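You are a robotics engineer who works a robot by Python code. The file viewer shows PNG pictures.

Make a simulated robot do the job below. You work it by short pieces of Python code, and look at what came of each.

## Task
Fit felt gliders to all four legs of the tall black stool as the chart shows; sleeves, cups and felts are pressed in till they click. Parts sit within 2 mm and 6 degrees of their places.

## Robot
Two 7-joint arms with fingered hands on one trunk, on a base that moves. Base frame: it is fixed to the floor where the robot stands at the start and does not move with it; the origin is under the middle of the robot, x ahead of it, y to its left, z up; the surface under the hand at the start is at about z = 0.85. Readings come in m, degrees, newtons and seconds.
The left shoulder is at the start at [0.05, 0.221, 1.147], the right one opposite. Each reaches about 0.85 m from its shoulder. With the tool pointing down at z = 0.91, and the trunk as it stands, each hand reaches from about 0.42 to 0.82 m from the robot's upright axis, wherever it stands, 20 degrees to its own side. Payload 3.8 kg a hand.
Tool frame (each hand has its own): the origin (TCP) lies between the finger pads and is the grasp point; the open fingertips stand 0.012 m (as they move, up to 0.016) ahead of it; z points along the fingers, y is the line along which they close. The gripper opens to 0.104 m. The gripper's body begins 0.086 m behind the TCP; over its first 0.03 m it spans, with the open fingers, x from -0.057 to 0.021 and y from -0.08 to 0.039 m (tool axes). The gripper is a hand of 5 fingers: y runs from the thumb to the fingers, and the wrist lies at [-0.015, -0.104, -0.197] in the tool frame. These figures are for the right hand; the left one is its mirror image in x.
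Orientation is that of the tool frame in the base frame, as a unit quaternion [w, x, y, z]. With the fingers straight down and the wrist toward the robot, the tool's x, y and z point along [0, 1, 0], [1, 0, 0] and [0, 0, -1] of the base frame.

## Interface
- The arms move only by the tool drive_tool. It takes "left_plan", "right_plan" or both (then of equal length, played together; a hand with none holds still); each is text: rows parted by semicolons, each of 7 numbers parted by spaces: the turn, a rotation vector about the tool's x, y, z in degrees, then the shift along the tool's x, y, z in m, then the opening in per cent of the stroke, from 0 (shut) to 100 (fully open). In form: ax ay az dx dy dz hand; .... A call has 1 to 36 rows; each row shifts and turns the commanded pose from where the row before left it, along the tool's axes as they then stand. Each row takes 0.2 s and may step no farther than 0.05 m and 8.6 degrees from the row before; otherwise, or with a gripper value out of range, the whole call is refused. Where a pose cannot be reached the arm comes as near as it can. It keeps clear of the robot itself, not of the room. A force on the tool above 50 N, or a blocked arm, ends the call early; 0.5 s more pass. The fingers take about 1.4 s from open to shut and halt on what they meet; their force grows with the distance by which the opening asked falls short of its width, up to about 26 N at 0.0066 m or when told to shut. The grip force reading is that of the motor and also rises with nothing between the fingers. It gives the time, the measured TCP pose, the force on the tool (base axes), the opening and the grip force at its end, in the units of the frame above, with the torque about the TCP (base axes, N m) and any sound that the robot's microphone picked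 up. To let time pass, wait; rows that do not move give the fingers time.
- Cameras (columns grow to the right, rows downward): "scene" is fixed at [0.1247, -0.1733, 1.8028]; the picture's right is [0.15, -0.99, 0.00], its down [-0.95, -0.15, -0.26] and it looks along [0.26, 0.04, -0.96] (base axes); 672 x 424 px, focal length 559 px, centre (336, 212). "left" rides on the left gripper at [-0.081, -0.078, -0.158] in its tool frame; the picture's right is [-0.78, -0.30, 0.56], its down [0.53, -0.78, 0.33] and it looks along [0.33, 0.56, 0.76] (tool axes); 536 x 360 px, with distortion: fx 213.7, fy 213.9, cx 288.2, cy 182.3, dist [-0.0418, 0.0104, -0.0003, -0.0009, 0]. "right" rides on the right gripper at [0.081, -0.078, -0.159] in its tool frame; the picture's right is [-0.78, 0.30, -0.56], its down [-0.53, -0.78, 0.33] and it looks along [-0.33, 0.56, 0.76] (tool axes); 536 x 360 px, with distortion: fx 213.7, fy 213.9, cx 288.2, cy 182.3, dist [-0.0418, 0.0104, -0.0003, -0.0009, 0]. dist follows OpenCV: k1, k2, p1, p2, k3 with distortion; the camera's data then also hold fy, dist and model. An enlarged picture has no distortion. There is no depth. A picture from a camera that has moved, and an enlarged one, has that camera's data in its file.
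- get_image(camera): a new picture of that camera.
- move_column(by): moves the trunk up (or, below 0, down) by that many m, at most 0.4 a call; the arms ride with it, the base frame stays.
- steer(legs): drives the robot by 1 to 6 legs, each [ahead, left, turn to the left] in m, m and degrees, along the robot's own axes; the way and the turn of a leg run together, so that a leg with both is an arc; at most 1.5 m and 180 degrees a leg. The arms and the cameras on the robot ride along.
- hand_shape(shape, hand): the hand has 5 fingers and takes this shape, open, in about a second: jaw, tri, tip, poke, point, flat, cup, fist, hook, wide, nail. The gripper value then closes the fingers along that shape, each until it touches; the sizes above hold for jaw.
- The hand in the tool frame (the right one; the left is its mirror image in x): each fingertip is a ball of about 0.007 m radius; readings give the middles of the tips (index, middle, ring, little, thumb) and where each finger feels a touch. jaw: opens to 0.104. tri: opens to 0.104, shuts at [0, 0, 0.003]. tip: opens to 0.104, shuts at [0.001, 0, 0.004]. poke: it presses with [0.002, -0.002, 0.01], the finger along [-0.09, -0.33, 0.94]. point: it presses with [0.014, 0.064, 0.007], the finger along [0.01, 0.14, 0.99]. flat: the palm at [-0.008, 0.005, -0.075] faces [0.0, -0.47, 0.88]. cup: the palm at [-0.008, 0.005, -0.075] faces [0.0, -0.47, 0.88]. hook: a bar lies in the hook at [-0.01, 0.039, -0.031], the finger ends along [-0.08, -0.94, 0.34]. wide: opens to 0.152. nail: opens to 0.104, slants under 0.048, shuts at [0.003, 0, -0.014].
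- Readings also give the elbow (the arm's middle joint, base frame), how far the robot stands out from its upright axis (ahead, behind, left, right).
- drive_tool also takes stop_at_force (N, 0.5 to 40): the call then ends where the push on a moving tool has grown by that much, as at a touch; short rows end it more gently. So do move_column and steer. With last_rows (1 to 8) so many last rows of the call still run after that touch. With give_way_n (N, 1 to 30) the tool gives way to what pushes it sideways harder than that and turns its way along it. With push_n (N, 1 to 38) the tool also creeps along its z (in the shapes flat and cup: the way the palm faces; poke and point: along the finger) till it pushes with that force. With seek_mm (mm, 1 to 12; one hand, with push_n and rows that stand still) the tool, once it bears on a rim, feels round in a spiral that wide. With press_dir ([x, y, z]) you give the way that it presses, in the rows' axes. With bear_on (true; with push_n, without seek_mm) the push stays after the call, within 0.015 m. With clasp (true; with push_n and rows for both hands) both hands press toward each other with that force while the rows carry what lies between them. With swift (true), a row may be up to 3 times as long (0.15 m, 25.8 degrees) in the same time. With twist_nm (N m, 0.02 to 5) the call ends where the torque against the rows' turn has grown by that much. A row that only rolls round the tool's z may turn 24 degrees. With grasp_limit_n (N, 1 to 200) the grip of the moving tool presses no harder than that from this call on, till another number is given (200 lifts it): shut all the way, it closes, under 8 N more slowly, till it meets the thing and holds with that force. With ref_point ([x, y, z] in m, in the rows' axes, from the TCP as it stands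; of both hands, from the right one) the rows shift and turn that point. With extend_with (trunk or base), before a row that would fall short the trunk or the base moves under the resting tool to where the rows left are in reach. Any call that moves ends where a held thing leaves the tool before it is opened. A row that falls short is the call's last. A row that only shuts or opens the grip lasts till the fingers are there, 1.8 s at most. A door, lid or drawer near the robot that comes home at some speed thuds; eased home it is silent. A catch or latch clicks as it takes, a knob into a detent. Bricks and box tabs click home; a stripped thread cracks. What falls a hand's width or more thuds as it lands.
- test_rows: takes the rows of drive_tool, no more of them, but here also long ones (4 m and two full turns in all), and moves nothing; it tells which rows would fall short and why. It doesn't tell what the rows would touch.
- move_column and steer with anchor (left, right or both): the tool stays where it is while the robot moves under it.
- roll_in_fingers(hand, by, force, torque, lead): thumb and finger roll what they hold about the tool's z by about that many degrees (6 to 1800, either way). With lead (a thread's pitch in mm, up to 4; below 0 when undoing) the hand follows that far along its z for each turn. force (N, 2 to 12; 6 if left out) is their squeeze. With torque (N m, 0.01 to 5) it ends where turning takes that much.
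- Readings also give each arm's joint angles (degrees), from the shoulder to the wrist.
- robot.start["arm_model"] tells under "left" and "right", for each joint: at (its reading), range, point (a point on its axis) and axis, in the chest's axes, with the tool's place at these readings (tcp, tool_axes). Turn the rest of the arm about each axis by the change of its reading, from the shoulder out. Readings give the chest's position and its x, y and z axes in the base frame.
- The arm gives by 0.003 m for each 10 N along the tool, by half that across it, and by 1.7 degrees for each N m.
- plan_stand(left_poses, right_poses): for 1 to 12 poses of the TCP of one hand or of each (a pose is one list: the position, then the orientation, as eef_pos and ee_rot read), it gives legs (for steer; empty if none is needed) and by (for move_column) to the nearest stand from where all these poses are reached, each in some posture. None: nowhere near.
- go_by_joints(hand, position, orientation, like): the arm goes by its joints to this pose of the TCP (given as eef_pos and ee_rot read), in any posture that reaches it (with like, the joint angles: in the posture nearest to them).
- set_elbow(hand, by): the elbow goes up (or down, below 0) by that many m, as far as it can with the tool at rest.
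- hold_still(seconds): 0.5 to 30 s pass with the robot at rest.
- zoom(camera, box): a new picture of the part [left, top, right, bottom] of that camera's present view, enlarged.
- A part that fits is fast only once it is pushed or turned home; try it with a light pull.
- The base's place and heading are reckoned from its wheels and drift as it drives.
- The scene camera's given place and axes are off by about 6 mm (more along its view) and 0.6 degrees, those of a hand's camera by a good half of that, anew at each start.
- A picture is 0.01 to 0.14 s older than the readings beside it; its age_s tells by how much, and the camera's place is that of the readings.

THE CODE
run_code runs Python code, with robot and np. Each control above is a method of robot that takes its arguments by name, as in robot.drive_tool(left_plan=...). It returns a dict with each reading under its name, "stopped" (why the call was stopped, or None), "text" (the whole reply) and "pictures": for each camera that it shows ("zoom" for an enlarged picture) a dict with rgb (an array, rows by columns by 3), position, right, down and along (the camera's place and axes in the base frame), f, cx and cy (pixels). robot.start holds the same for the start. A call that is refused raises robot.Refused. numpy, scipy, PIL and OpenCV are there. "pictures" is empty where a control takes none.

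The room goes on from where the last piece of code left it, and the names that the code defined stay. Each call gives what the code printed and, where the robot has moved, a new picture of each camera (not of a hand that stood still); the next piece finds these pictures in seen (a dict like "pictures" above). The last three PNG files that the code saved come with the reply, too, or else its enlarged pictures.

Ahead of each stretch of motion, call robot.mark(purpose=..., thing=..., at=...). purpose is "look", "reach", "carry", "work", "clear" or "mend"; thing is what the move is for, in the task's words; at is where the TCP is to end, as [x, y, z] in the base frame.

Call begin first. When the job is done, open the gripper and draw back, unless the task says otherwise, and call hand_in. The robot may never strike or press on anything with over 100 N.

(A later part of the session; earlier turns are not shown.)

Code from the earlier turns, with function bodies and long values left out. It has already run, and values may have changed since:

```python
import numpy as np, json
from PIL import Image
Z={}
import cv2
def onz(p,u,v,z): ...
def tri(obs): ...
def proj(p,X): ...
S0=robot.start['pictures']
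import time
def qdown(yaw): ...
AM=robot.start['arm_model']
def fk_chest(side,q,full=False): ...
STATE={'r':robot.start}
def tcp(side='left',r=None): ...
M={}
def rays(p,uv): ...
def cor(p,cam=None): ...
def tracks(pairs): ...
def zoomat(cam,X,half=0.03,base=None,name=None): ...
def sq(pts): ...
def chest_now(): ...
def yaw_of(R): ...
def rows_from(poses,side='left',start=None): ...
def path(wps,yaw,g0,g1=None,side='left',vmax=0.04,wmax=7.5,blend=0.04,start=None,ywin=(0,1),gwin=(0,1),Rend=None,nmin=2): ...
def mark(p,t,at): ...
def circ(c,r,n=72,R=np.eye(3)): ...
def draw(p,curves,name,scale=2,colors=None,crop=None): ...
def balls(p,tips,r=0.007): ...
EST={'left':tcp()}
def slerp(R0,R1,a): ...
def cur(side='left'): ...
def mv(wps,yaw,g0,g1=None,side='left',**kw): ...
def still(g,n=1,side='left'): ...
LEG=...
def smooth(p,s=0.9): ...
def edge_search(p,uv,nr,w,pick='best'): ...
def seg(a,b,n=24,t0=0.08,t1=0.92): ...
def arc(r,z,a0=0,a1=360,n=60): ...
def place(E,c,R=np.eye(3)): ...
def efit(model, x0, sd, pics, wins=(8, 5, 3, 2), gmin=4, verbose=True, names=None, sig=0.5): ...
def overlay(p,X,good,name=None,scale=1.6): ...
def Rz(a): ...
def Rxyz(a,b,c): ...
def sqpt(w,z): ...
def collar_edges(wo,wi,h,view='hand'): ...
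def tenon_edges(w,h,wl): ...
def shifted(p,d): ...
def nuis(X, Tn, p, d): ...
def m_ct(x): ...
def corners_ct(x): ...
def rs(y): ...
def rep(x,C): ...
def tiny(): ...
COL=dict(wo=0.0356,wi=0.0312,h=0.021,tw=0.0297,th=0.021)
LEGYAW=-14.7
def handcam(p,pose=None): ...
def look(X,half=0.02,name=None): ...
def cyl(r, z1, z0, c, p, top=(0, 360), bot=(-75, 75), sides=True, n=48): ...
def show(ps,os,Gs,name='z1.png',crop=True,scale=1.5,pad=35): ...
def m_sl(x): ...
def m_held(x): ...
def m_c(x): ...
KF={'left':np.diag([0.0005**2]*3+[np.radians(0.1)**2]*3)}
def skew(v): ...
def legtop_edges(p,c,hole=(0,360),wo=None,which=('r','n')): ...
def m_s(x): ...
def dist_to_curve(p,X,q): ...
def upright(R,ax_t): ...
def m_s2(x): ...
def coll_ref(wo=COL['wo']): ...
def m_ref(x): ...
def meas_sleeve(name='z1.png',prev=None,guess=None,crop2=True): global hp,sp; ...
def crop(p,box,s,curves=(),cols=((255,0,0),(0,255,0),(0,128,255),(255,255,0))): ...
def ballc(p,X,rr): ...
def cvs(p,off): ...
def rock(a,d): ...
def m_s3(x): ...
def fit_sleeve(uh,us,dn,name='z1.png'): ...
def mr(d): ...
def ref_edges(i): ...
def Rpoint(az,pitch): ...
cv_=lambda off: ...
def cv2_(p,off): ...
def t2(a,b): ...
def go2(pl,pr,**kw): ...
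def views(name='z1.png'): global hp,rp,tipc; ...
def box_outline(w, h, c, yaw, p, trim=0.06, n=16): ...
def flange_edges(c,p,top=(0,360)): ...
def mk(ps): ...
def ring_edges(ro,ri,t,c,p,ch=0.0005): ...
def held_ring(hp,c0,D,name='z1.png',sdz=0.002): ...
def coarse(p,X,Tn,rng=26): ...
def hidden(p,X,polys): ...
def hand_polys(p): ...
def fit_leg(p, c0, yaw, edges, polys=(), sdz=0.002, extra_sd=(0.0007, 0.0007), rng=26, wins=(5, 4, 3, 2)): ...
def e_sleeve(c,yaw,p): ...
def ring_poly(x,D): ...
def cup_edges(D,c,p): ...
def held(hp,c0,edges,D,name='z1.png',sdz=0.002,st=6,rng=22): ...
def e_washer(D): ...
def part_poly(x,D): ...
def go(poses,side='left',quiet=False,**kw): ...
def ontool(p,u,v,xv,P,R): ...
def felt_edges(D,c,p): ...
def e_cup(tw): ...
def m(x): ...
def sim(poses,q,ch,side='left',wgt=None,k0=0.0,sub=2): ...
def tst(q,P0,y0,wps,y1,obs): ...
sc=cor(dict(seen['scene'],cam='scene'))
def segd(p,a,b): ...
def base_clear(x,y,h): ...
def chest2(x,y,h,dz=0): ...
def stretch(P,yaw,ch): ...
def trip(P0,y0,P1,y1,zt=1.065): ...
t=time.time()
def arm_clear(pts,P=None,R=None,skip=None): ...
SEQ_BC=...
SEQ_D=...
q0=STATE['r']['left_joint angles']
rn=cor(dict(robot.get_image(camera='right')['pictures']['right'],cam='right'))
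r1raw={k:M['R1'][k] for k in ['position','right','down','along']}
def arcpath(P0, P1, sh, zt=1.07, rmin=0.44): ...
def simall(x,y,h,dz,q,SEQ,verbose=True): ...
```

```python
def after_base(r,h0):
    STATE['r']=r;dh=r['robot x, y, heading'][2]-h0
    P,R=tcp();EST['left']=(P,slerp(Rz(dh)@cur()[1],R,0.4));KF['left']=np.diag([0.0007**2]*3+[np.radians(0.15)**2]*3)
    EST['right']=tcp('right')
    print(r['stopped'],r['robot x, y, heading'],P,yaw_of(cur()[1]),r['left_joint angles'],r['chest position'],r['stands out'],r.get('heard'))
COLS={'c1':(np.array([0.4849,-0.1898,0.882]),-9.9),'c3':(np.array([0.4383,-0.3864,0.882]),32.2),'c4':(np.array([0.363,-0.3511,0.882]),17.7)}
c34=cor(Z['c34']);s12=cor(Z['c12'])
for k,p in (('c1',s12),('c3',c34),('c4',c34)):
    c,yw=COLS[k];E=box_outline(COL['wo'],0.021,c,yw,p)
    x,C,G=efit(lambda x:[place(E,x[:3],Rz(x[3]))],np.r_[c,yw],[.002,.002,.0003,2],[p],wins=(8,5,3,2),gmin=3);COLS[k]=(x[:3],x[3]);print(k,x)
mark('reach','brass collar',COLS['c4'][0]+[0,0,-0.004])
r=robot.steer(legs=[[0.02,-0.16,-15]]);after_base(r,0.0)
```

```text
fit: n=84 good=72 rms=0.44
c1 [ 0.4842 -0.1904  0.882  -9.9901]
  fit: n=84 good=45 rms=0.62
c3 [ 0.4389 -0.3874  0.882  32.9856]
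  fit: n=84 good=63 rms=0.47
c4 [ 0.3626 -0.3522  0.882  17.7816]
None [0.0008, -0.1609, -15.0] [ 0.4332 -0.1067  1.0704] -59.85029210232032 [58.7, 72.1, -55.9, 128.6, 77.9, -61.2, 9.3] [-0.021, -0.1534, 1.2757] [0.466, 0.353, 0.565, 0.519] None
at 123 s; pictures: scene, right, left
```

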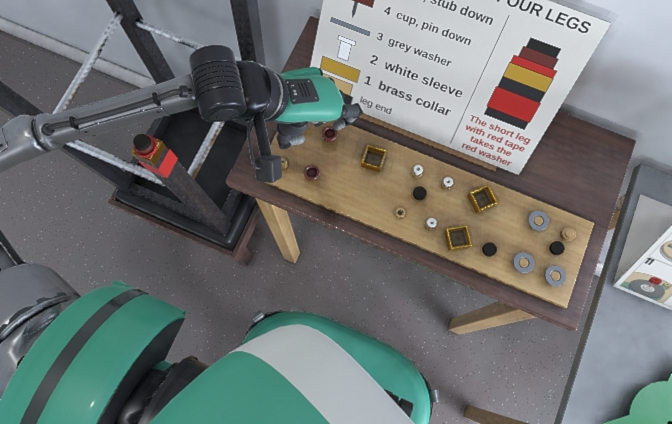

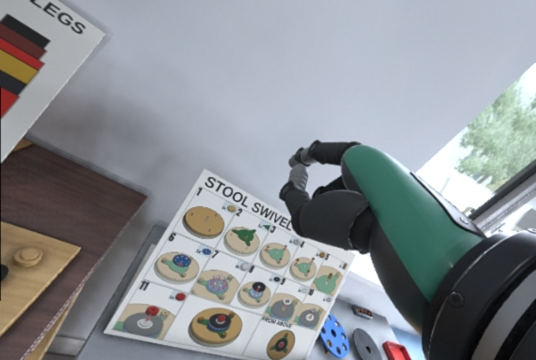

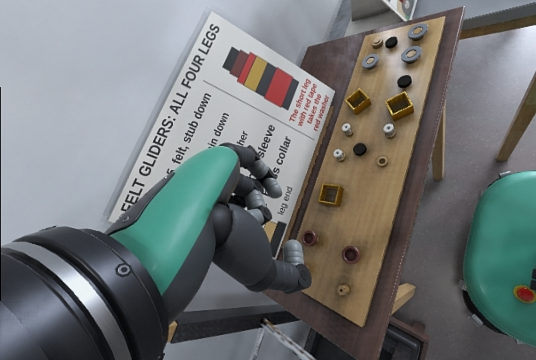

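```python
def fit_box(p,c,yw,w=None,h=0.021,sdz=0.002,rng=30,polys=None):
    w=w or COL['wo'];polys=hand_polys(p) if polys is None else polys;c=np.array(c,float)
    X,Tn=place(box_outline(w,h,c,yw,p),c,Rz(yw));keep=~hidden(p,X,polys);d,q=coarse(p,X[keep],Tn[keep],rng);c=c+d
    E=box_outline(w,h,c,yw,p,n=22);keep=~hidden(p,place(E,c,Rz(yw))[0],polys)
    m=lambda x:[tuple(a[keep] for a in place(E,x[:3],Rz(x[3])))]
    x,C,G=efit(m,np.r_[c,yw],[.002,.002,sdz,2],[p],wins=(6,4,3,2),gmin=3);print('  box',x,'sd',C.round(4),'coarse',(d*1e3).round(1),round(q,1))
    return x,m(x)[0],G[0]
obs=[]
for k in ('c1','c4','c3'):
    c,yw=COLS[k];p=look(c,half=0.045);x,o,g=fit_box(p,c,yw,sdz=0.0005,rng=40);obs.append((c,x[:3]));print(k,((x[:3]-c)*1e3).round(1),x[3]-yw)
def rigid(obs):
    a=np.array([o[0] for o in obs]);b=np.array([o[1] for o in obs]);ca,cb=a.mean(0),b.mean(0);u=(a-ca)[:,:2];v=(b-cb)[:,:2]
    th=np.degrees(np.arctan2((u[:,0]*v[:,1]-u[:,1]*v[:,0]).sum(),(u*v).sum()));return th,cb-Rz(th)@ca
print(rigid(obs))
qq=simall(0.0008,-0.1609,-15,0,STATE['r']['left_joint angles'],SEQ_BC);tiny()
```

```text
fit: n=108 good=88 rms=0.47
  box [  0.4852  -0.1916   0.8821 -10.5149] sd [0.0002 0.0002 0.0004 0.3847] coarse [ 1.1 -1.  -0. ] 4.9
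c1 [ 1.  -1.2  0.1] -0.5248190222351994
  fit: n=108 good=92 rms=0.42
  box [ 0.363  -0.3537  0.8823 17.7843] sd [0.0001 0.0003 0.0004 0.2954] coarse [ 0.5 -1.7  0. ] 5.3
c4 [ 0.4 -1.5  0.3] 0.0026470707004371263
  fit: n=108 good=98 rms=0.35
  box [ 0.4394 -0.39    0.8819 31.7653] sd [0.0002 0.0004 0.0004 0.3598] coarse [ 0.8 -2.4  0. ] 5.0
c3 [ 0.5 -2.6 -0. ] -1.2202905577114613
(np.float64(-0.117595672538681), array([ 0.0013, -0.0009,  0.0001]))
0 C clear 0.034 C12 err 0.0003 j4 15 28 pick [ 52  24 -80 100  41 -54  20] [0.31 0.08 1.1 ] leg [ 64 100 -87  57 142 -50 -63] [0.13 0.34 1.28]
1 B clear 0.034 B12 err 0.0003 j4 18 20 pick [ 54  14 -75  83  37 -55  27] [0.31 0.03 1.1 ] leg [ 60  51 -50  64  62 -57   6] [0.31 0.21 1.18]
2 C clear 0.034 C12 err 0.0003 j4 18 27 pick [ 46  30 -76 107  28 -59  38] [0.29 0.12 1.09] leg [ 63 105 -87  68 131 -38 -40] [0.11 0.34 1.3 ]
3 B clear 0.033 B12 err 0.0002 j4 18 19 pick [ 49  23 -72  91  33 -57  33] [0.3  0.08 1.09] leg [ 59  51 -48  64  61 -58   6] [0.31 0.21 1.18]
4 C clear 0.034 B12 err 0.0003 j4 12 33 pick [ 55 -10 -84  64  37 -51  25] [ 0.27 -0.09  1.1 ] leg [ 63 105 -87  68 132 -38 -40] [0.11 0.34 1.3 ]
5 B clear 0.033 B12 err 0.0003 j2 15 23 pick [ 56  -8 -76  55  42 -48  15] [ 0.29 -0.08  1.11] leg [ 59  50 -47  64  61 -58   6] [0.31 0.2  1.18]
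6 C clear 0.034 B12 err 0.0003 j4 10 21 pick [ 29  64 -60 123  25 -53  52] [0.22 0.27 1.15] leg [ 61 105 -86  68 133 -38 -41] [0.11 0.34 1.3 ]
7 B clear 0.033 B12 err 0.0003 j4 21 14 pick [ 36  54 -57 107  34 -53  40] [0.25 0.23 1.12] leg [ 58  50 -46  64  60 -58   5] [0.31 0.2  1.18]
8 C clear 0.034 C12 err 0.0003 j4 14 30 pick [ 49  12 -80  90  31 -56  29] [0.29 0.02 1.08] leg [ 61 105 -86  68 133 -38 -41] [0.11 0.34 1.3 ]
9 B clear 0.035 B12 err 0.0003 j2 10 24 pick [ 55 -13 -77  53  41 -48  13] [ 0.27 -0.1   1.11] leg [ 57  49 -43  64  59 -59   5] [0.31 0.2  1.17]
at 123 s; pictures: none, as the robot has not moved
```

```python
def shoulder():
    ch=chest_now();return (ch[1]@np.array([0.0397,0.2212,0])+ch[0])[:2]
def checked(pp,minclear=0.02):
    o=sim(pp,STATE['r']['left_joint angles'],chest_now());cl=min(arm_clear(a[1],b[0],b[1]) for a,b in zip(o,pp));err=max(a[2] for a in o)
    print('  plan: %d rows, clear %.3f %s, err %.4f, end elbow'%(len(pp),*cl,err),o[-1][1][3].round(2))
    assert len(pp)<=36 and cl[0]>minclear and err<0.002,'path not safe'
    return pp
def to_tray(T,yaw,g0,g1,pre=()):
    st=pre[-1][:2] if pre else cur()
    return checked(list(pre)+path(arcpath(st[0],T,shoulder()),yaw,g0,g1,start=st,blend=0.07,vmax=0.042,ywin=(0.05,0.9),gwin=(0.1,0.8)))
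def to_leg(T,yaw,pre=(),g=0):
    st=pre[-1][:2] if pre else cur()
    return checked(list(pre)+path(arcpath(st[0],T,shoulder()),yaw,g,start=st,blend=0.07,vmax=0.042,ywin=(0.1,0.92)))
OFF=np.array([0.0006,-0.0017,0.0])
c,yw=COLS['c4'];c=c+OFF;yaw=yw-90
mark('reach','brass collar',c+[0,0,-0.004])
r=robot.hand_shape(shape='tri',hand='left');STATE['r']=r
r=go(checked(mv([(c[0]+0.01,c[1]+0.04,0.99),c+[0,0,0.06],c+[0,0,0.04]],yaw,100,58,blend=0.07)))
hp=look(c+[0,0,-0.008],half=0.04);x,o,g=fit_box(hp,c,yw);show([hp],[o],[g],scale=1.3,pad=50)
```

```text
plan: 10 rows, clear 0.057 A2, err 0.0002, end elbow [0.32 0.08 1.11]
t=126.7  pos [0.3636, -0.3517, 0.9204] F [ 0.3  0.7 -0.4] w 0.0609 ff 0.0 q [54, 24, -77, 103, 44, -59, 20] elb [0.32 0.08 1.11] res [ 0.4  2.2 -1.6]
  fit: n=97 good=87 rms=0.36
  box [ 0.363  -0.3518  0.8826 17.3978] sd [0.0002 0.0001 0.0004 0.2968] coarse [-0.   1.9  0. ] 4.0
at 127 s; pictures: scene, left, z1.png
```

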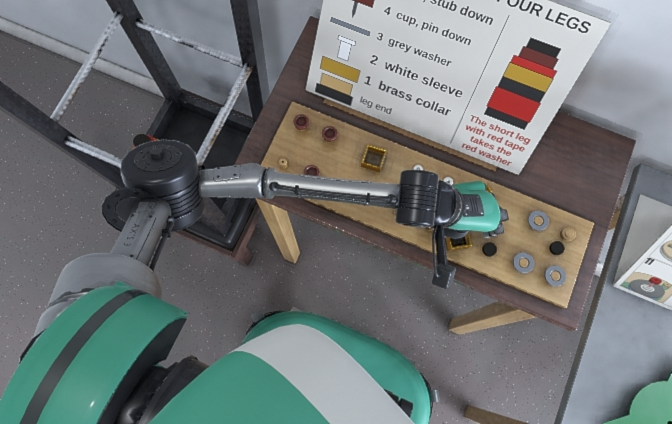

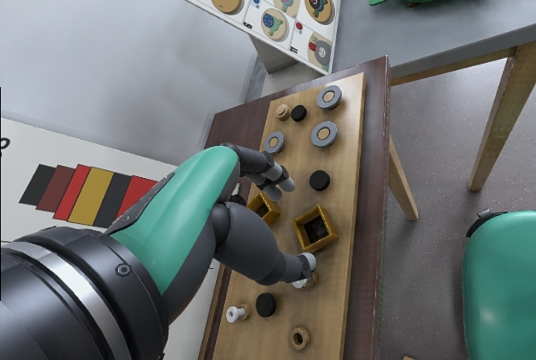

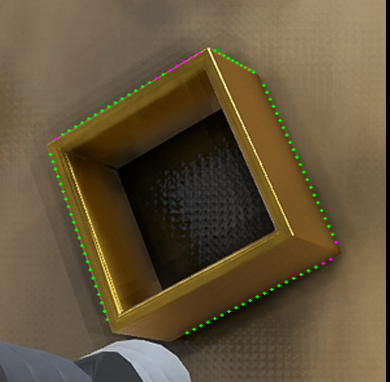

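```python
def collar_poly(x,R): T=sqpt(COL['wo'],0.021);B=sqpt(COL['wo'],0);return x[:3]+np.array(list(T.values())+list(B.values()))@R.T
def held_collar(hp,yaw):
    P,R=cur();c0=P+R@np.array([0.001,-0.0012,0.0162]);E=collar_edges(COL['wo'],COL['wi'],0.0209)
    c0=c0+coarse(hp,*place(E,c0,Rz(yaw)),18)[0]
    m=lambda x:[place(E,x[:3],Rxyz(*x[3:6]))]
    x,C,G=efit(m,np.r_[c0,0,0,yaw],[.002,.002,.001,1.5,1.5,2.5],[hp],wins=(9,6,4,3,2),gmin=3)
    print('  collar bottom in tool',(R.T@(x[:3]-P)*1e3).round(1),'tilt',x[3:5].round(1),'yaw %.1f'%x[5]);return x,m(x)[0],G[0]
def fit_tenon(hp,c0,yaw,xc,sdz=0.0015):
    Rc=Rxyz(*xc[3:6]);T=sqpt(COL['wo'],0.021);B=sqpt(COL['wo'],0);Ti=sqpt(COL['wi']-0.002,0.021);Bi=sqpt(COL['wi']-0.002,0);c0=np.array(c0,float)
    W=lambda D:xc[:3]+np.array(list(D.values()))@Rc.T
    def hid(X):
        uv=proj(hp,X);ins=lambda Pl:np.array([cv2.pointPolygonTest(proj(hp,Pl).astype(np.float32),(float(a),float(b)),True)>2 for a,b in uv])
        return (hidden(hp,X,[collar_poly(xc,Rc)])&~(ins(W(Ti))&ins(W(Bi))))|hidden(hp,X,hand_polys(hp))
    for it in range(2):
        E=box_outline(COL['tw'],COL['th'],c0,yaw,hp,n=24)+[arc(0.0051,0,n=30)];X,Tn=place(E,c0,Rz(yaw));keep=~hid(X)
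        if it==0: d,q=coarse(hp,X[keep],Tn[keep],30);c0=c0+d
    m=lambda x:[tuple(a[keep] for a in place(E,x[:3],Rz(x[3])))]
    x,C,G=efit(m,np.r_[c0,yaw],[.002,.002,sdz,1],[hp],wins=(6,4,3,2),gmin=3);print('  tenon',x,'sd',C.round(4),'coarse',(d*1e3).round(1),round(q,1));return x,m(x)[0],G[0]
def both(hp,a,ga,b,gb,scale=1.4): show([hp],[(np.r_[a[0],b[0]],)],[np.r_[ga,gb]],scale=scale,pad=30)
def pick_collar(x,yaw):
    R=qdown(yaw);Tg=x[:3]-R@np.array([0.0004,-0.0008,-0.0047]);mark('reach','brass collar',Tg)
    go(mv([Tg+[0,0,0.018],Tg],yaw,58,52,vmax=0.018,blend=0.01),quiet=True)
    r=go(still(0),grasp_limit_n=200);t=r.get('left_touch');assert t and t[0] and t[1] and t[4] and 0.024<r['left_width']<0.031,'grip?'
def carry_collar(leg):
    L=LEG[leg];Tg=L+[0,0,0.030+0.016];mark('carry','brass collar',L+[0,0,-0.005])
    r=go(to_leg(Tg,LEGYAW));hp=look(L+[0,0,0.018],half=0.045)
    xc,oc,gc=held_collar(hp,LEGYAW);xt,ot,gt=fit_tenon(hp,L,LEGYAW,xc);both(hp,oc,gc,ot,gt);print('  shift',(xt[:3]-xc[:3])*1e3,'turn',xt[3]-xc[5]);return hp,xc,xt
pick_collar(x,x[3]-90)
hp,xc,xt=carry_collar('C')
```

```text
t=129.7  pos [0.3638, -0.3513, 0.8767] F [-0.15 -0.04 -0.11] w 0.0265 ff 26.4 q [52, 23, -80, 99, 42, -54, 19] elb [0.31 0.08 1.1 ] res [ 0.5  0.6 -0.6]
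   {'left_touch': [[-7.8, 16.6, 3.6], [8.6, 17.0, 3.5], None, None, [0.2, -18.5, 3.7]]}
  plan: 26 rows, clear 0.036 C12, err 0.0003, end elbow [0.12 0.34 1.3 ]
t=135.4  pos [0.4861, 0.4811, 1.0416] F [ 0.3  0.6 -0.8] w 0.0257 ff 25.7 q [67, 102, -82, 58, 134, -55, -57] elb [0.12 0.34 1.29] res [ 0.1 -0.4 -3. ]
   {'left_touch': [[-9.1, 17.3, 4.2], [9.3, 17.8, 4.1], None, None, [-0.2, -18.5, 3.2]]}
  fit: n=152 good=137 rms=0.37
  collar bottom in tool [ 1.  -1.9 16.4] tilt [ 0.7 -0.9] yaw -14.9
  fit: n=79 good=79 rms=0.19
  tenon [  0.4874   0.4824   0.9978 -14.9544] sd [0.0003 0.0002 0.0006 0.3548] coarse [1.  0.7 0. ] 5.0
  shift [  2.9991  -0.2658 -27.4045] turn -0.017874901505051
at 135 s; pictures: scene, left, z1.png
```

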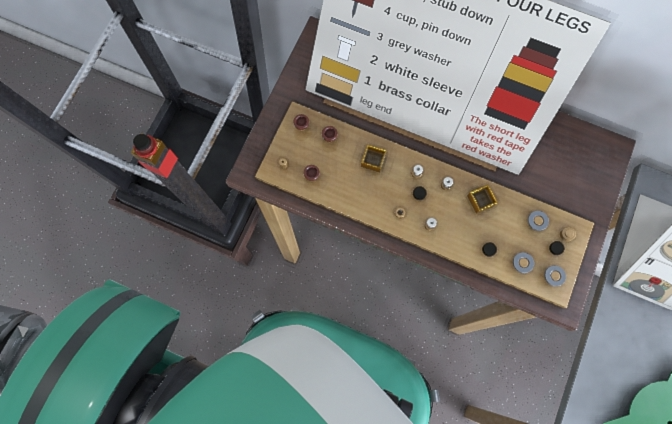

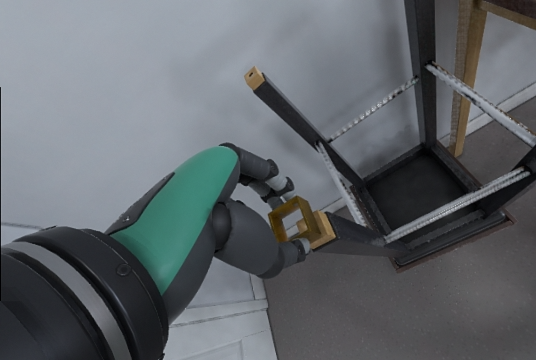

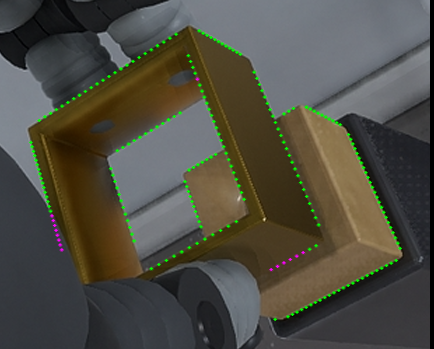

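```python
def set_collar(leg,xc,xt):
    P,R=cur();dy=xt[3]-xc[5];Rn=Rz(dy)@R;Pn=xt[:3]-Rz(dy)@(xc[:3]-P);Tg=Pn-[0,0,0.021]
    mark('carry','brass collar',Tg)
    pp=[(np.r_[Pn[:2],P[2]-0.006],Rn,0)]+[(Pn+[0,0,z],Rn,0) for z in (0.014,0.009,0.004,-0.001,-0.006,-0.011,-0.016,-0.020,-0.0225,-0.025)]
    r=go(pp,stop_at_force=4);gap=tcp()[0][2]-Tg[2];print('  above seat %.1f mm'%(gap*1e3));LEG[leg]=xt[:3].copy()
    return gap
gap=set_collar('C',xc,xt)
hp=look(LEG['C']+[0,0,-0.005],half=0.035,name='z1.png')
```

```text
t=138.3 STOP stopped in row 11 (left hand): the force on the tool changed pos [0.4878, 0.4804, 0.9933] F [ 1.7 -0.7  2.2] w 0.0252 ff 25.8 q [66, 99, -90, 56, 142, -50, -63] elb [0.14 0.34 1.28] res [-1.3 -0.6  4.1]
   {'left_touch': [[-9.8, 17.3, 3.8], [9.1, 16.5, 4.3], None, None, [0.3, -18.9, 3.1]]}
  above seat 0.1 mm
at 138 s; pictures: scene, left, z1.png
```

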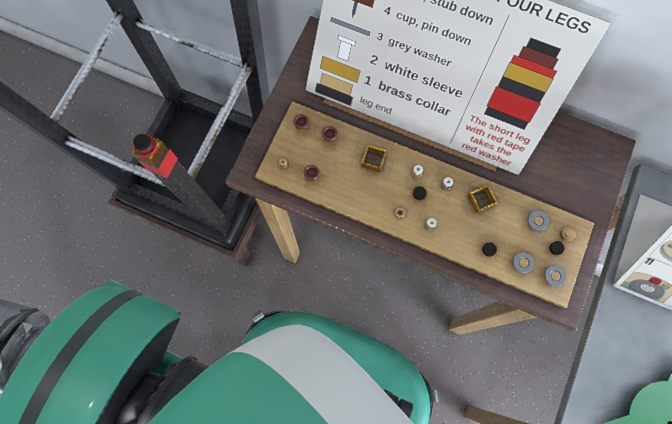

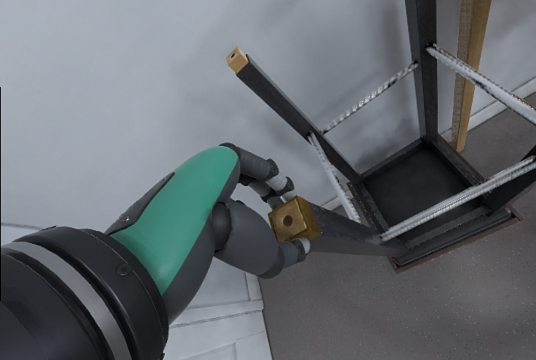

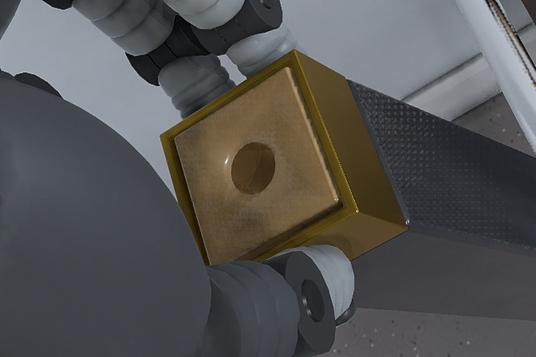

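```python
def release(thing,g1,g2=None):
    P,R=cur();mark('clear',thing,P+[0,0,0.06])
    go([(P,R,g1)],quiet=True)
def fetch_collar(k,yawoff,pre_g=48):
    c,yw=COLS[k];c=c+OFF;yaw=yw+yawoff;mark('reach','brass collar',c+[0,0,-0.004])
    go(to_tray(c+[0,0,0.04],yaw,pre_g,58))
    hp=look(c+[0,0,-0.008],half=0.04);x,o,g=fit_box(hp,c,yw);show([hp],[o],[g],scale=0.9,pad=40,name='z0.png')
    assert g.mean()>0.7 and np.linalg.norm(x[:3]-c)<0.005,'fit?'
    pick_collar(x,x[3]+yawoff)
OFF=np.array([0.0005,-0.0003,0.0004])
release('brass collar',48)
fetch_collar('c3',-90)
hp,xc,xt=carry_collar('B')
```

```text
plan: 26 rows, clear 0.015 C12, err 0.0003, end elbow [0.32 0.03 1.12]
Traceback (most recent call last):
  File "code106", line 13, in <module>
    fetch_collar('c3',-90)
    ~~~~~~~~~~~~^^^^^^^^^^
  File "code106", line 7, in fetch_collar
    go(to_tray(c+[0,0,0.04],yaw,pre_g,58))
       ~~~~~~~^^^^^^^^^^^^^^^^^^^^^^^^^^^
  File "code103", line 11, in to_tray
    return checked(list(pre)+path(arcpath(st[0],T,shoulder()),yaw,g0,g1,start=st,blend=0.07,vmax=0.042,ywin=(0.05,0.9),gwin=(0.1,0.8)))
  File "code103", line 7, in checked
    assert len(pp)<=36 and cl[0]>minclear and err<0.002,'path not safe'
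           ^^^^^^^^^^^^^^^^^^^^^^^^^^^^^^^^^^^^^^^^^^^^
AssertionError: path not safe
at 140 s; pictures: scene, left
```

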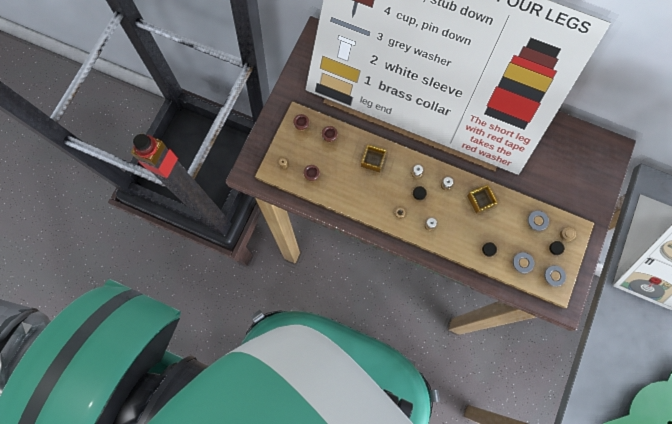

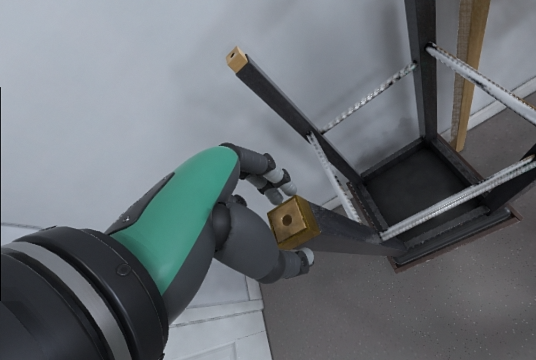

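```python
def arcpath(P0,P1,sh,zt=1.07,rmin=0.44):
    P0=np.array(P0,float);P1=np.array(P1,float);rev=P0[2]>0.96
    T,L=(P1,P0) if rev else (P0,P1)
    D=np.linalg.norm((L-T)[:2]);pts=[np.r_[T[:2],0.975]]
    s1=min(0.45,0.22/D)
    for s in ([s1,0.55,0.78] if D>0.7 else [s1,0.72]):
        q=T[:2]+(L-T)[:2]*s;v=q-sh;rr=np.linalg.norm(v);q=sh+v*max(1,rmin/rr);pts.append(np.r_[q,zt-0.012*(s==s1)])
    pts.append(np.r_[L[:2],max(zt+0.005 if rev else zt-0.005,L[2]+0.012)])
    return (pts[::-1] if rev else pts)+[P1]
fetch_collar('c3',-90)
hp,xc,xt=carry_collar('B')
```

```text
plan: 26 rows, clear 0.040 C12, err 0.0003, end elbow [0.32 0.03 1.12]
t=145.7  pos [0.4385, -0.3881, 0.9247] F [ 0.1  0.3 -0.1] w 0.06 ff 0.1 q [59, 15, -76, 87, 40, -59, 30] elb [0.32 0.03 1.13] res [-0.9 -0.4  2.3]
  fit: n=97 good=88 rms=0.37
  box [ 0.4395 -0.3869  0.8823 31.7603] sd [0.0002 0.0001 0.0004 0.2894] coarse [-0.1  0.9  0. ] 3.4
t=148.4  pos [0.4393, -0.3899, 0.8791] F [ 0.13 -0.15  0.01] w 0.0294 ff 25.6 q [56, 13, -78, 81, 39, -53, 27] elb [0.32 0.02 1.11] res [-0.1 -1.1  0.9]
   {'left_touch': [[-8.8, 16.8, 4.2], [9.7, 17.3, 4.2], None, None, [0.4, -19.3, 2.8]]}
  plan: 18 rows, clear 0.038 B12, err 0.0003, end elbow [0.31 0.21 1.21]
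t=152.5  pos [0.7233, 0.0794, 1.0414] F [ 0.3  0.4 -1.2] w 0.0253 ff 26.0 q [66, 52, -52, 64, 65, -61, 6] elb [0.31 0.21 1.21] res [ 1.8  0.9 -3.2]
   {'left_touch': [[-8.0, 16.5, 4.3], [9.0, 17.5, 4.2], None, None, [-0.3, -19.1, 3.1]]}
  fit: n=152 good=138 rms=0.34
  collar bottom in tool [ 1.2 -1.6 17.6] tilt [ 0.1 -0.5] yaw -13.8
  fit: n=81 good=81 rms=0.16
  tenon [  0.7218   0.0785   0.9973 -14.8465] sd [0.0003 0.0002 0.0006 0.3504] coarse [-0.2 -0.2  0. ] 5.4
  shift [  0.3702  -1.956  -26.4624] turn -1.0132469870263652
at 152 s; pictures: scene, left, z0.png, z1.png
```

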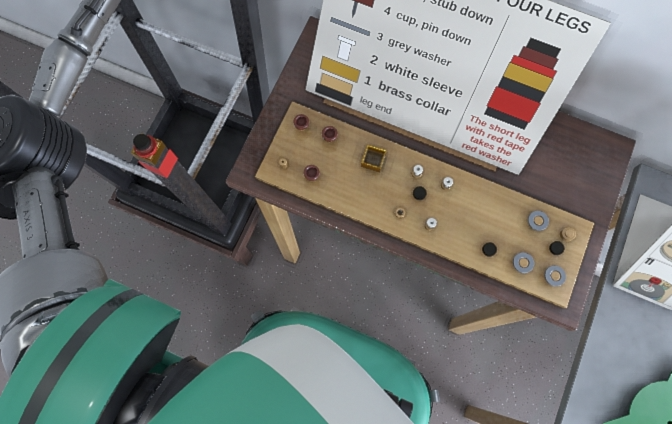

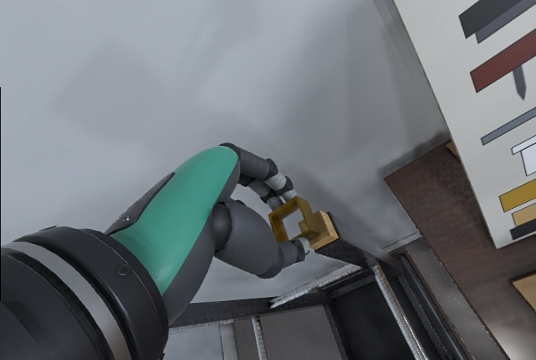

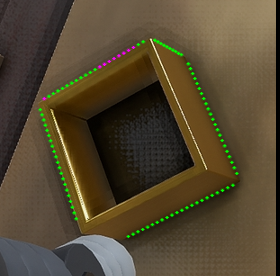

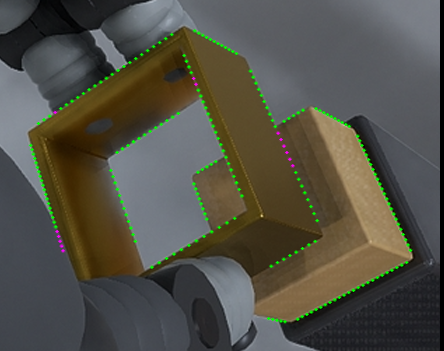

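```python
gap=set_collar('B',xc,xt)
hp=look(LEG['B']+[0,0,-0.005],half=0.035);Image.fromarray(hp['rgb'][20:300,120:460]).save('z0.png')
assert abs(gap)<0.002
release('brass collar',48)
b=cor(Z['b']);SL={k:onz(b,*uv,0.8846) for k,uv in {'s1':(283,72),'s2':(394,117),'s4':(333,268)}.items()};print(SL)
S=SL['s4']+OFF;mark('reach','white sleeve',S+[0,0,-0.012])
r=go(to_tray(S+[0,0,0.055],-60,48,60))
r=robot.hand_shape(shape='nail',hand='left');STATE['r']=r
r=go(mv([S+[0,0,0.014]],-60,100,27,vmax=0.012,gwin=(0,0.6),nmin=6));print(r['left_fingertips'])
hp=look(S+[0,0,-0.006],half=0.025,name='z1.png')
```

```text
t=155.4 STOP stopped in row 11 (left hand): the force on the tool changed pos [0.7239, 0.077, 0.9947] F [ 0.8 -1.2  1.8] w 0.025 ff 25.9 q [63, 51, -54, 62, 66, -55, 5] elb [0.31 0.2  1.19] res [0.9 0.  4.8]
   {'left_touch': [[-8.2, 18.0, 4.3], [8.6, 16.7, 4.1], None, None, [-0.1, -19.2, 2.7]]}
  above seat 0.8 mm
{'s1': array([ 0.4712, -0.2698,  0.8846]), 's2': array([ 0.4569, -0.324 ,  0.8846]), 's4': array([ 0.3797, -0.3034,  0.8846])}
  plan: 17 rows, clear 0.040 B12, err 0.0002, end elbow [0.31 0.12 1.12]
t=160.8  pos [0.3783, -0.3039, 0.9403] F [0.3 0.1 0. ] w 0.0614 ff 0.0 q [52, 32, -74, 113, 38, -64, 32] elb [0.31 0.12 1.12] res [-1.9 -0.2  0.3]
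t=163.4  pos [0.3804, -0.3041, 0.8983] F [0.  0.4 0. ] w 0.0318 ff 6.3 q [49, 32, -75, 109, 35, -59, 31] elb [0.3  0.12 1.1 ] res [ 0.2 -0.4 -0.7]
[[-0.0022, 0.0218, -0.0141], [0.0077, -0.0028, -0.0471], [0.0255, -0.0074, -0.0555], [0.036, -0.0074, -0.062], [-0.0018, -0.0254, -0.0162]]
at 163 s; pictures: scene, left, z0.png, z1.png
```

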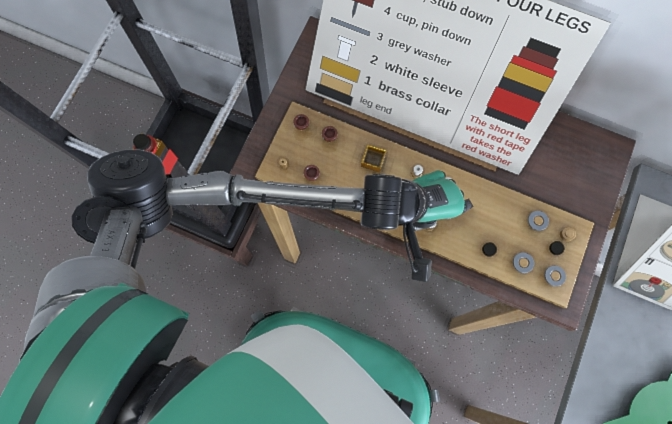

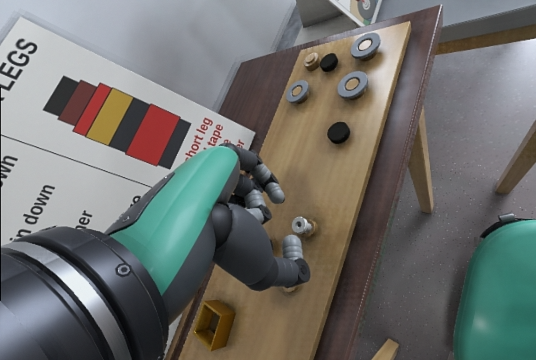

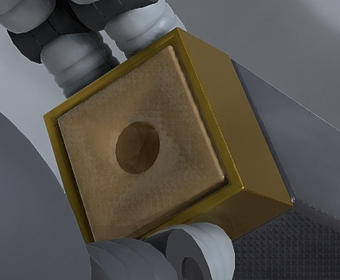

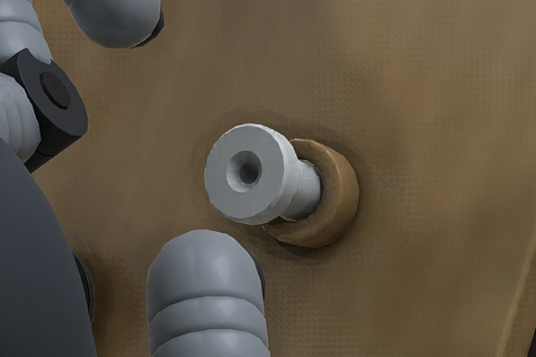

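```python
SLD=dict(ro=0.0079,t=0.005)
def sleeve_edges(D,c,p): return flange_edges(c,p)+cyl(0.0075,0,0,c,p,top=(-80,80),bot=None,sides=False)
def locate(hp,c0,edges,D,sdz=0.0012,rng=30):
    polys=hand_polys(hp);c0=np.array(c0,float)
    X,Tn=place(edges(D,c0,hp),c0);keep=~hidden(hp,X,polys);d,q=coarse(hp,X[keep],Tn[keep],rng);c0=c0+d
    E=edges(D,c0,hp);keep=~hidden(hp,place(E,c0)[0],polys)
    m=lambda x:[tuple(a[keep] for a in place(E,x))]
    x,C,G=efit(m,c0,[.003,.003,sdz],[hp],wins=(6,4,3,2),gmin=2.5,verbose=False)
    print('  part at',x,'sd',(C*1e3).round(2),'coarse',(d*1e3).round(1),round(q,1),'good %d/%d'%(G[0].sum(),len(G[0])));return x,m(x)[0],G[0]
def pinch(thing,c,yaw,edges,D,zt,g,force,half=0.025,xy=(-0.0024,-0.0012)):
    # c: top centre as just measured; zt: where the top is to lie along the tool
    R=qdown(yaw);want=np.array([xy[0],xy[1],zt]);Tg=c-R@want;mark('reach',thing,Tg)
    r=go(mv([Tg+[0,0,0.012],Tg],yaw,g,g,vmax=0.012,blend=0.008),quiet=True);assert not r.get('left_touch'),('touch',r.get('left_touch'))
    hp=look(c,half=half);x,o,gd=locate(hp,c,edges,D,sdz=0.0008,rng=14);P,R=cur();e=R.T@(x-P)-want;print('  off before shutting',(e*1e3).round(1))
    if np.abs(e).max()>0.0009 and gd.mean()>0.7: r=go([(P+R@e,R,g)],quiet=True)
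    r=go(still(0),grasp_limit_n=force);t=r.get('left_touch');assert t and t[0] and t[4],'grip?'
    return x
S,o,g=locate(hp,S,sleeve_edges,SLD)
S=pinch('white sleeve',S,-60,sleeve_edges,SLD,-0.0132,27,5)
hp=look(S+[0,0,-0.004],half=0.02);xs,o,g=held(hp,S,sleeve_edges,SLD,name='z0.png')
P,R=cur();mark('carry','white sleeve',LEG['C']+[0,0,-0.007])
r=go([(P+[0,0,z],R,0) for z in (0.004,0.010,0.016,0.020)]);print(r['left_fingertips'])
hp=look(S+[0,0,0.014],half=0.02);xs,o,g=held(hp,xs[:3]+[0,0,0.02],sleeve_edges,SLD)
```

```text
part at [ 0.3799 -0.3023  0.8847] sd [0.44 0.11 0.71] coarse [-0.4  1.4  0. ] 7.6 good 89/101
  part at [ 0.3809 -0.3036  0.8846] sd [0.38 0.11 0.52] coarse [ 1.1 -1.3  0. ] 6.6 good 84/101
  off before shutting [-0.2  1.5 -0.1]
t=166.7  pos [0.3828, -0.302, 0.8726] F [-0.05 -0.03  0.35] w 0.0102 ff 5.1 q [47, 31, -76, 105, 33, -56, 31] elb [0.29 0.12 1.09] res [-0.5  1.   0.8]
   {'left_touch': [[-2.9, 6.4, -12.9], None, None, None, [-4.4, -8.8, -12.5]]}
  fit: n=47 good=39 rms=0.42
  part top in tool [ -2.9  -2.1 -12.9] tilt [-1.3 -4.7] sd [0.84 0.27 1.19] [2.7 1.4]
t=168.0  pos [0.3839, -0.3042, 0.8925] F [0.  0.  0.2] w 0.0092 ff 4.9 q [48, 31, -75, 108, 34, -59, 31] elb [0.3  0.12 1.1 ] res [ 0.7 -1.4  0.6]
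   {'left_touch': [[-3.0, 5.3, -12.8], None, None, None, [-4.3, -9.0, -8.1]]}
[[-0.0043, 0.0107, -0.0148], [0.0096, -0.0019, -0.0571], [0.0245, -0.0051, -0.064], [0.0368, -0.0059, -0.0688], [-0.0021, -0.015, -0.0155]]
  fit: n=51 good=25 rms=0.42
  part top in tool [ -4.   -4.4 -12.4] tilt [-4.1 -2.6] sd [0.9  0.27 1.33] [3.5 1.8]
at 168 s; pictures: scene, left, z0.png, z1.png
```

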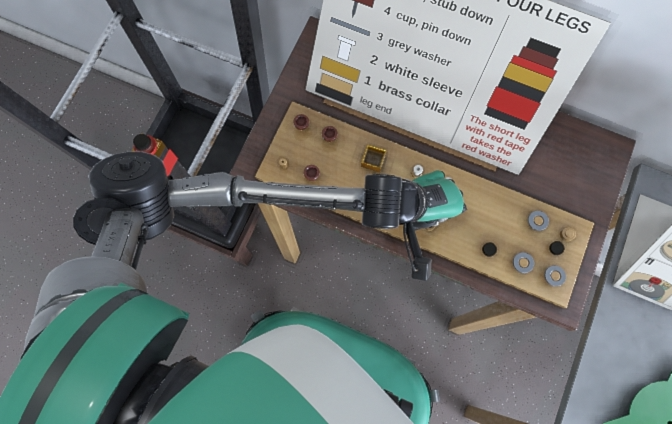

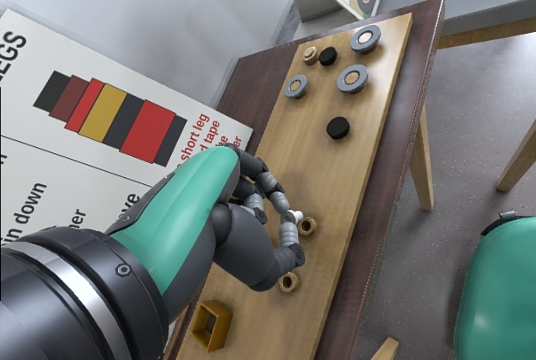

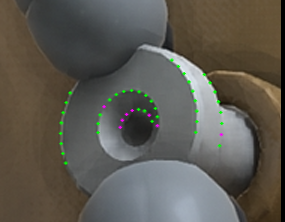

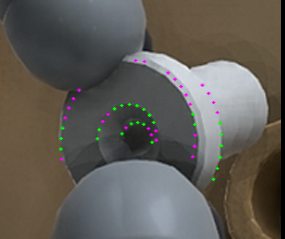

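```python
P,R=cur()
def sleeve_full(c,Rs,p):
    q=dict(p);q['position']=c+Rs.T@(p['position']-c)
    return sleeve_edges(SLD,c,q)+cyl(0.0047,-0.009,-0.022,c,q,top=None,bot=(-85,85),n=40)
def held_sleeve(hp,c0,tilts,name='z1.png'):
    polys=hand_polys(hp);best=None;P,R=cur()
    for tx,ty in tilts:
        Rs=Rxyz(tx,ty,0);X,Tn=place(sleeve_full(c0,Rs,hp),c0,Rs);keep=~hidden(hp,X,polys)
        d,q=coarse(hp,X[keep],Tn[keep],16);c=c0+d;E=sleeve_full(c,Rs,hp);keep=~hidden(hp,place(E,c,Rs)[0],polys)
        m=lambda x,E=E,keep=keep:[tuple(a[keep] for a in place(E,x[:3],Rxyz(x[3],x[4],0)))]
        x,C,G=efit(m,np.r_[c,tx,ty],[.002,.002,.0008,8,8],[hp],wins=(7,4,3,2),gmin=2.5,verbose=False)
        if best is None or G[0].mean()>best[0]:best=(G[0].mean(),x,C,m(x)[0],G[0])
    _,x,C,o,g=best;ax=Rxyz(x[3],x[4],0)@[0,0,-1]
    print('  sleeve good %.2f top in tool'%best[0],(R.T@(x[:3]-P)*1e3).round(1),'axis in tool',(R.T@ax).round(3),'foot in tool',(R.T@(x[:3]+ax*0.023-P)*1e3).round(1),'tilt',x[3:].round(1),'sd',C[3:].round(1))
    if name: show([hp],[o],[g],scale=2.2,pad=90,name=name)
    return x,o,g
xs,o,g=held_sleeve(hp,xs[:3],[(a,b) for a in (-25,-12,0) for b in (-15,-5,5)])
```

```text
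sleeve good 0.52 top in tool [ -3.9  -4.3 -12. ] axis in tool [-0.086  0.404  0.911] foot in tool [-5.9  5.   9. ] tilt [-23.2  -7.5] sd [0.5 0.6]
at 168 s; pictures: z1.png
```

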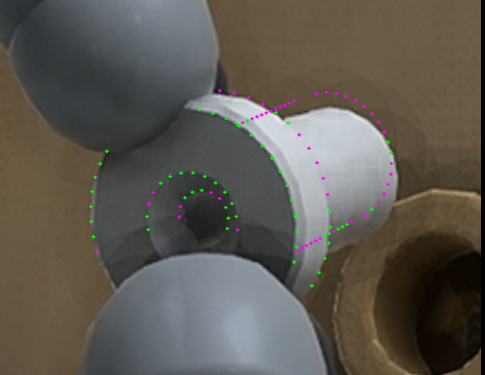

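```python
def held_sleeve(hp,c0,tilts,name='z1.png'):
    polys=hand_polys(hp);cands=[];P,R=cur()
    for tx,ty in tilts:
        Rs=Rxyz(tx,ty,0);X,Tn=place(sleeve_full(c0,Rs,hp),c0,Rs);keep=~hidden(hp,X,polys)
        d,q=coarse(hp,X[keep],Tn[keep],16);c=c0+d;E=sleeve_full(c,Rs,hp);keep=~hidden(hp,place(E,c,Rs)[0],polys)
        m=lambda x,E=E,keep=keep:[tuple(a[keep] for a in place(E,x[:3],Rxyz(x[3],x[4],0)))]
        x,C,G=efit(m,np.r_[c,tx,ty],[.002,.002,.0008,8,8],[hp],wins=(5,3,2),gmin=2.0,verbose=False)
        cands.append((G[0].mean(),x,C,m(x)[0],G[0]))
    best=max(cands,key=lambda c:c[0]);_,x,C,o,g=best;ax=Rxyz(x[3],x[4],0)@[0,0,-1]
    print('  sleeve good %.2f top in tool'%best[0],(R.T@(x[:3]-P)*1e3).round(1),'axis in tool',(R.T@ax).round(3),'foot in tool',(R.T@(x[:3]+ax*0.023-P)*1e3).round(1),'tilt',x[3:].round(1),'sd',C[3:].round(1))
    if name: show([hp],[o],[g],scale=2.0,pad=70,name=name)
    return x,o,g
TG=[(a,b) for a in (-22,-18,-14) for b in (-12,-8,-4)]
xs,o,g=held_sleeve(hp,xs[:3],TG,name='z0.png')
P,R=cur();r=go(mv([P+[0.003,0.008,0.06]],-60,0,vmax=0.02));print(r['left_fingertips'])
c1=xs[:3]+cur()[0]-P;hp=look(c1-[0,0,0.006],half=0.02);xs,o,g=held_sleeve(hp,c1,TG)
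```

```text
sleeve good 0.67 top in tool [ -3.8  -4.2 -11.8] axis in tool [-0.078  0.346  0.935] foot in tool [-5.6  3.8  9.7] tilt [-19.8  -6.1] sd [0.3 0.3]
t=169.9  pos [0.3867, -0.2947, 0.9532] F [ 0.8 -0.1 -0.4] w 0.0073 ff 5.4 q [54, 34, -72, 114, 40, -65, 32] elb [0.31 0.13 1.12] res [0.4 0.4 1.2]
   {'left_touch': [[-3.2, 5.4, -11.9], None, None, None, [-3.2, -8.8, -7.2]]}
[[-0.0035, 0.0097, -0.0127], [0.0096, -0.0019, -0.0571], [0.0245, -0.0051, -0.064], [0.0368, -0.0059, -0.0688], [-0.0021, -0.015, -0.0155]]
  sleeve good 0.73 top in tool [ -3.8  -4.3 -11.7] axis in tool [-0.067  0.301  0.951] foot in tool [-5.4  2.6 10.2] tilt [-17.1  -5.4] sd [0.3 0.3]
at 170 s; pictures: scene, left, z0.png, z1.png
```

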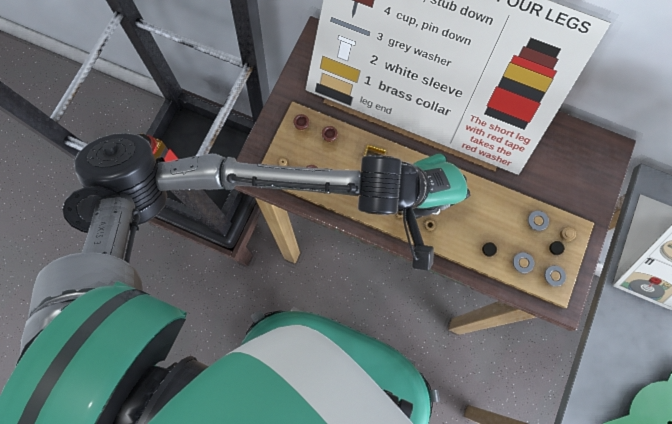

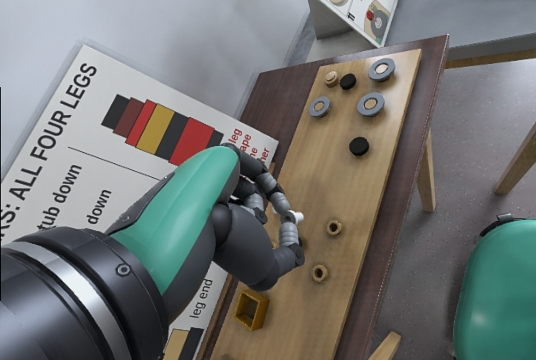

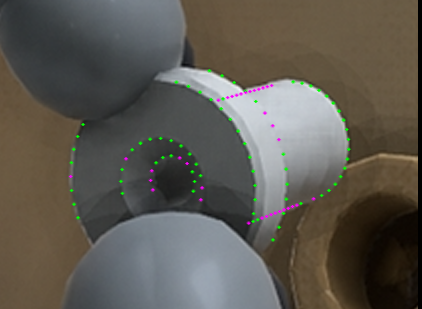

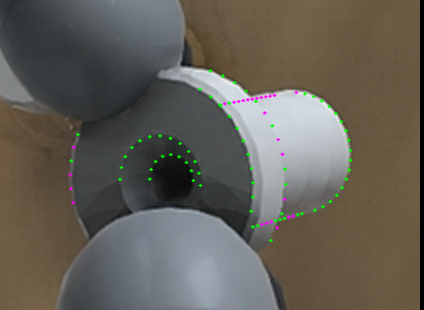

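```python
r=go(still(0,10));print(r['left_fingertips'])
hp=look(xs[:3]-[0,0,0.006],half=0.02);xs,o,g=held_sleeve(hp,xs[:3],[(a,b) for a in (-19,-16,-12,-8) for b in (-8,-4)])
```

```text
t=171.9  pos [0.3868, -0.2948, 0.9531] F [-0.09  0.15 -0.02] w 0.0073 ff 4.6 q [54, 34, -72, 114, 40, -65, 32] elb [0.31 0.13 1.12] res [0.4 0.2 0.8]
   {'left_touch': [[-3.1, 4.9, -12.3], None, None, None, [-2.4, -9.6, -6.8]]}
[[-0.0035, 0.0097, -0.0127], [0.0096, -0.0019, -0.0571], [0.0245, -0.0051, -0.064], [0.0368, -0.0059, -0.0688], [-0.0021, -0.015, -0.0155]]
  sleeve good 0.71 top in tool [ -3.8  -4.2 -11.6] axis in tool [-0.067  0.3    0.952] foot in tool [-5.3  2.7 10.3] tilt [-17.1  -5.4] sd [0.3 0.3]
at 172 s; pictures: scene, z1.png
```

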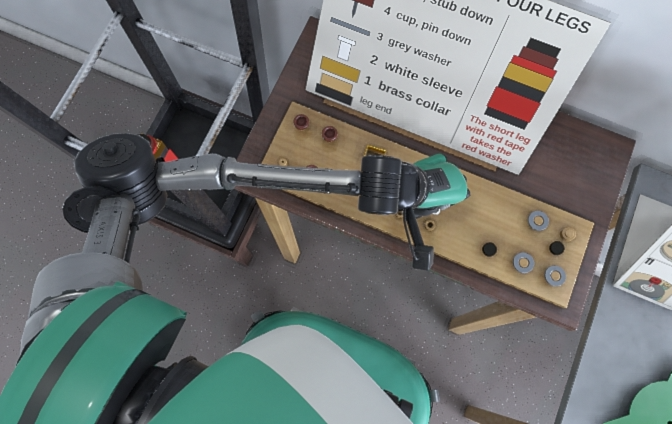

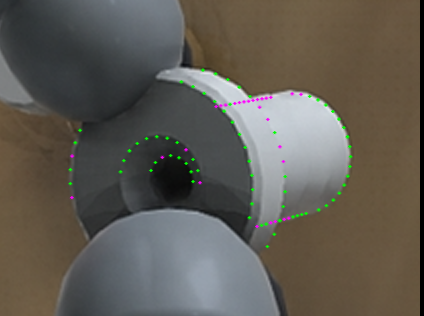

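```python
def e_hole(c,yaw,p): return box_outline(COL['wo'],0.021,c,yaw,p,n=22),[arc(0.0051,0,n=40)]
def sleeve_poly(x):
    Rs=Rxyz(x[3],x[4],0);return [np.r_[circ(x[:3],0.008,R=Rs),circ(x[:3]-Rs@[0,0,0.005],0.008,R=Rs)],np.r_[circ(x[:3],0.005,R=Rs),circ(x[:3]-Rs@[0,0,0.0225],0.0049,R=Rs)]]
def tilt_of(a): return np.degrees(np.arcsin(a[1])),np.degrees(-np.arcsin(a[0]))
def carry_sleeve(leg,xs,yaw,pre=()):
    P,R=cur();top_t=R.T@(xs[:3]-P);ax_t=R.T@(Rxyz(xs[3],xs[4],0)@[0,0,-1]);Rn=upright(qdown(yaw),ax_t);L=LEG[leg]
    Tg=L+[0,0,0.023+0.024]-Rn@top_t;mark('carry','white sleeve',Tg-[0,0,0.042])
    st=pre[-1][:2] if pre else cur();w=arcpath(np.r_[st[0][:2],0.9],Tg,shoulder())
    if st[0][2]>0.94: w[0][2]=0.99
    r=go(checked(list(pre)+path(w,yaw,0,start=st,Rend=Rn,blend=0.07,vmax=0.04,ywin=(0.1,0.92))))
    P,R=cur();hp=look(L+[0,0,0.018],half=0.04);t0=tilt_of(R@ax_t)
    xs,o,g=held_sleeve(hp,P+R@top_t,[(t0[0]+a,t0[1]+b) for a,b in [(0,0),(3,0),(-3,0),(0,3),(0,-3)]],name=None)
    ax,xl,ol,gl=fit_leg(hp,L,LEGYAW,e_hole,sleeve_poly(xs));both(hp,o,g,ol,gl,scale=1.6)
    return hp,xs,ax
hp,xs,ax=carry_sleeve('C',xs,15)
```

```text
plan: 24 rows, clear 0.028 C12, err 0.0003, end elbow [0.16 0.33 1.29]
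t=177.1  pos [0.4843, 0.4868, 1.0319] F [ 0.6 -0.4 -0.3] w 0.0072 ff 5.2 q [49, 97, -59, 60, 98, -63, -7] elb [0.16 0.33 1.29] res [-2.5 -0.2 -0.8]
   {'left_touch': [[-3.3, 4.6, -13.1], None, None, None, [-4.0, -8.6, -7.8]]}
  sleeve good 0.77 top in tool [ -3.6  -4.1 -11.5] axis in tool [-0.064  0.307  0.949] foot in tool [-5.1  2.9 10.3] tilt [ 0.3 -0.3] sd [0.4 0.4]
  fit: n=112 good=105 rms=0.45
  leg axis [0.4878 0.4806 0.9988] yaw -14.3 outline off [-0.2  0.6] sd [0.09 0.3  0.73] coarse [ 0.2 -1.2  0. ] 5.6
at 177 s; pictures: scene, left, z1.png
```

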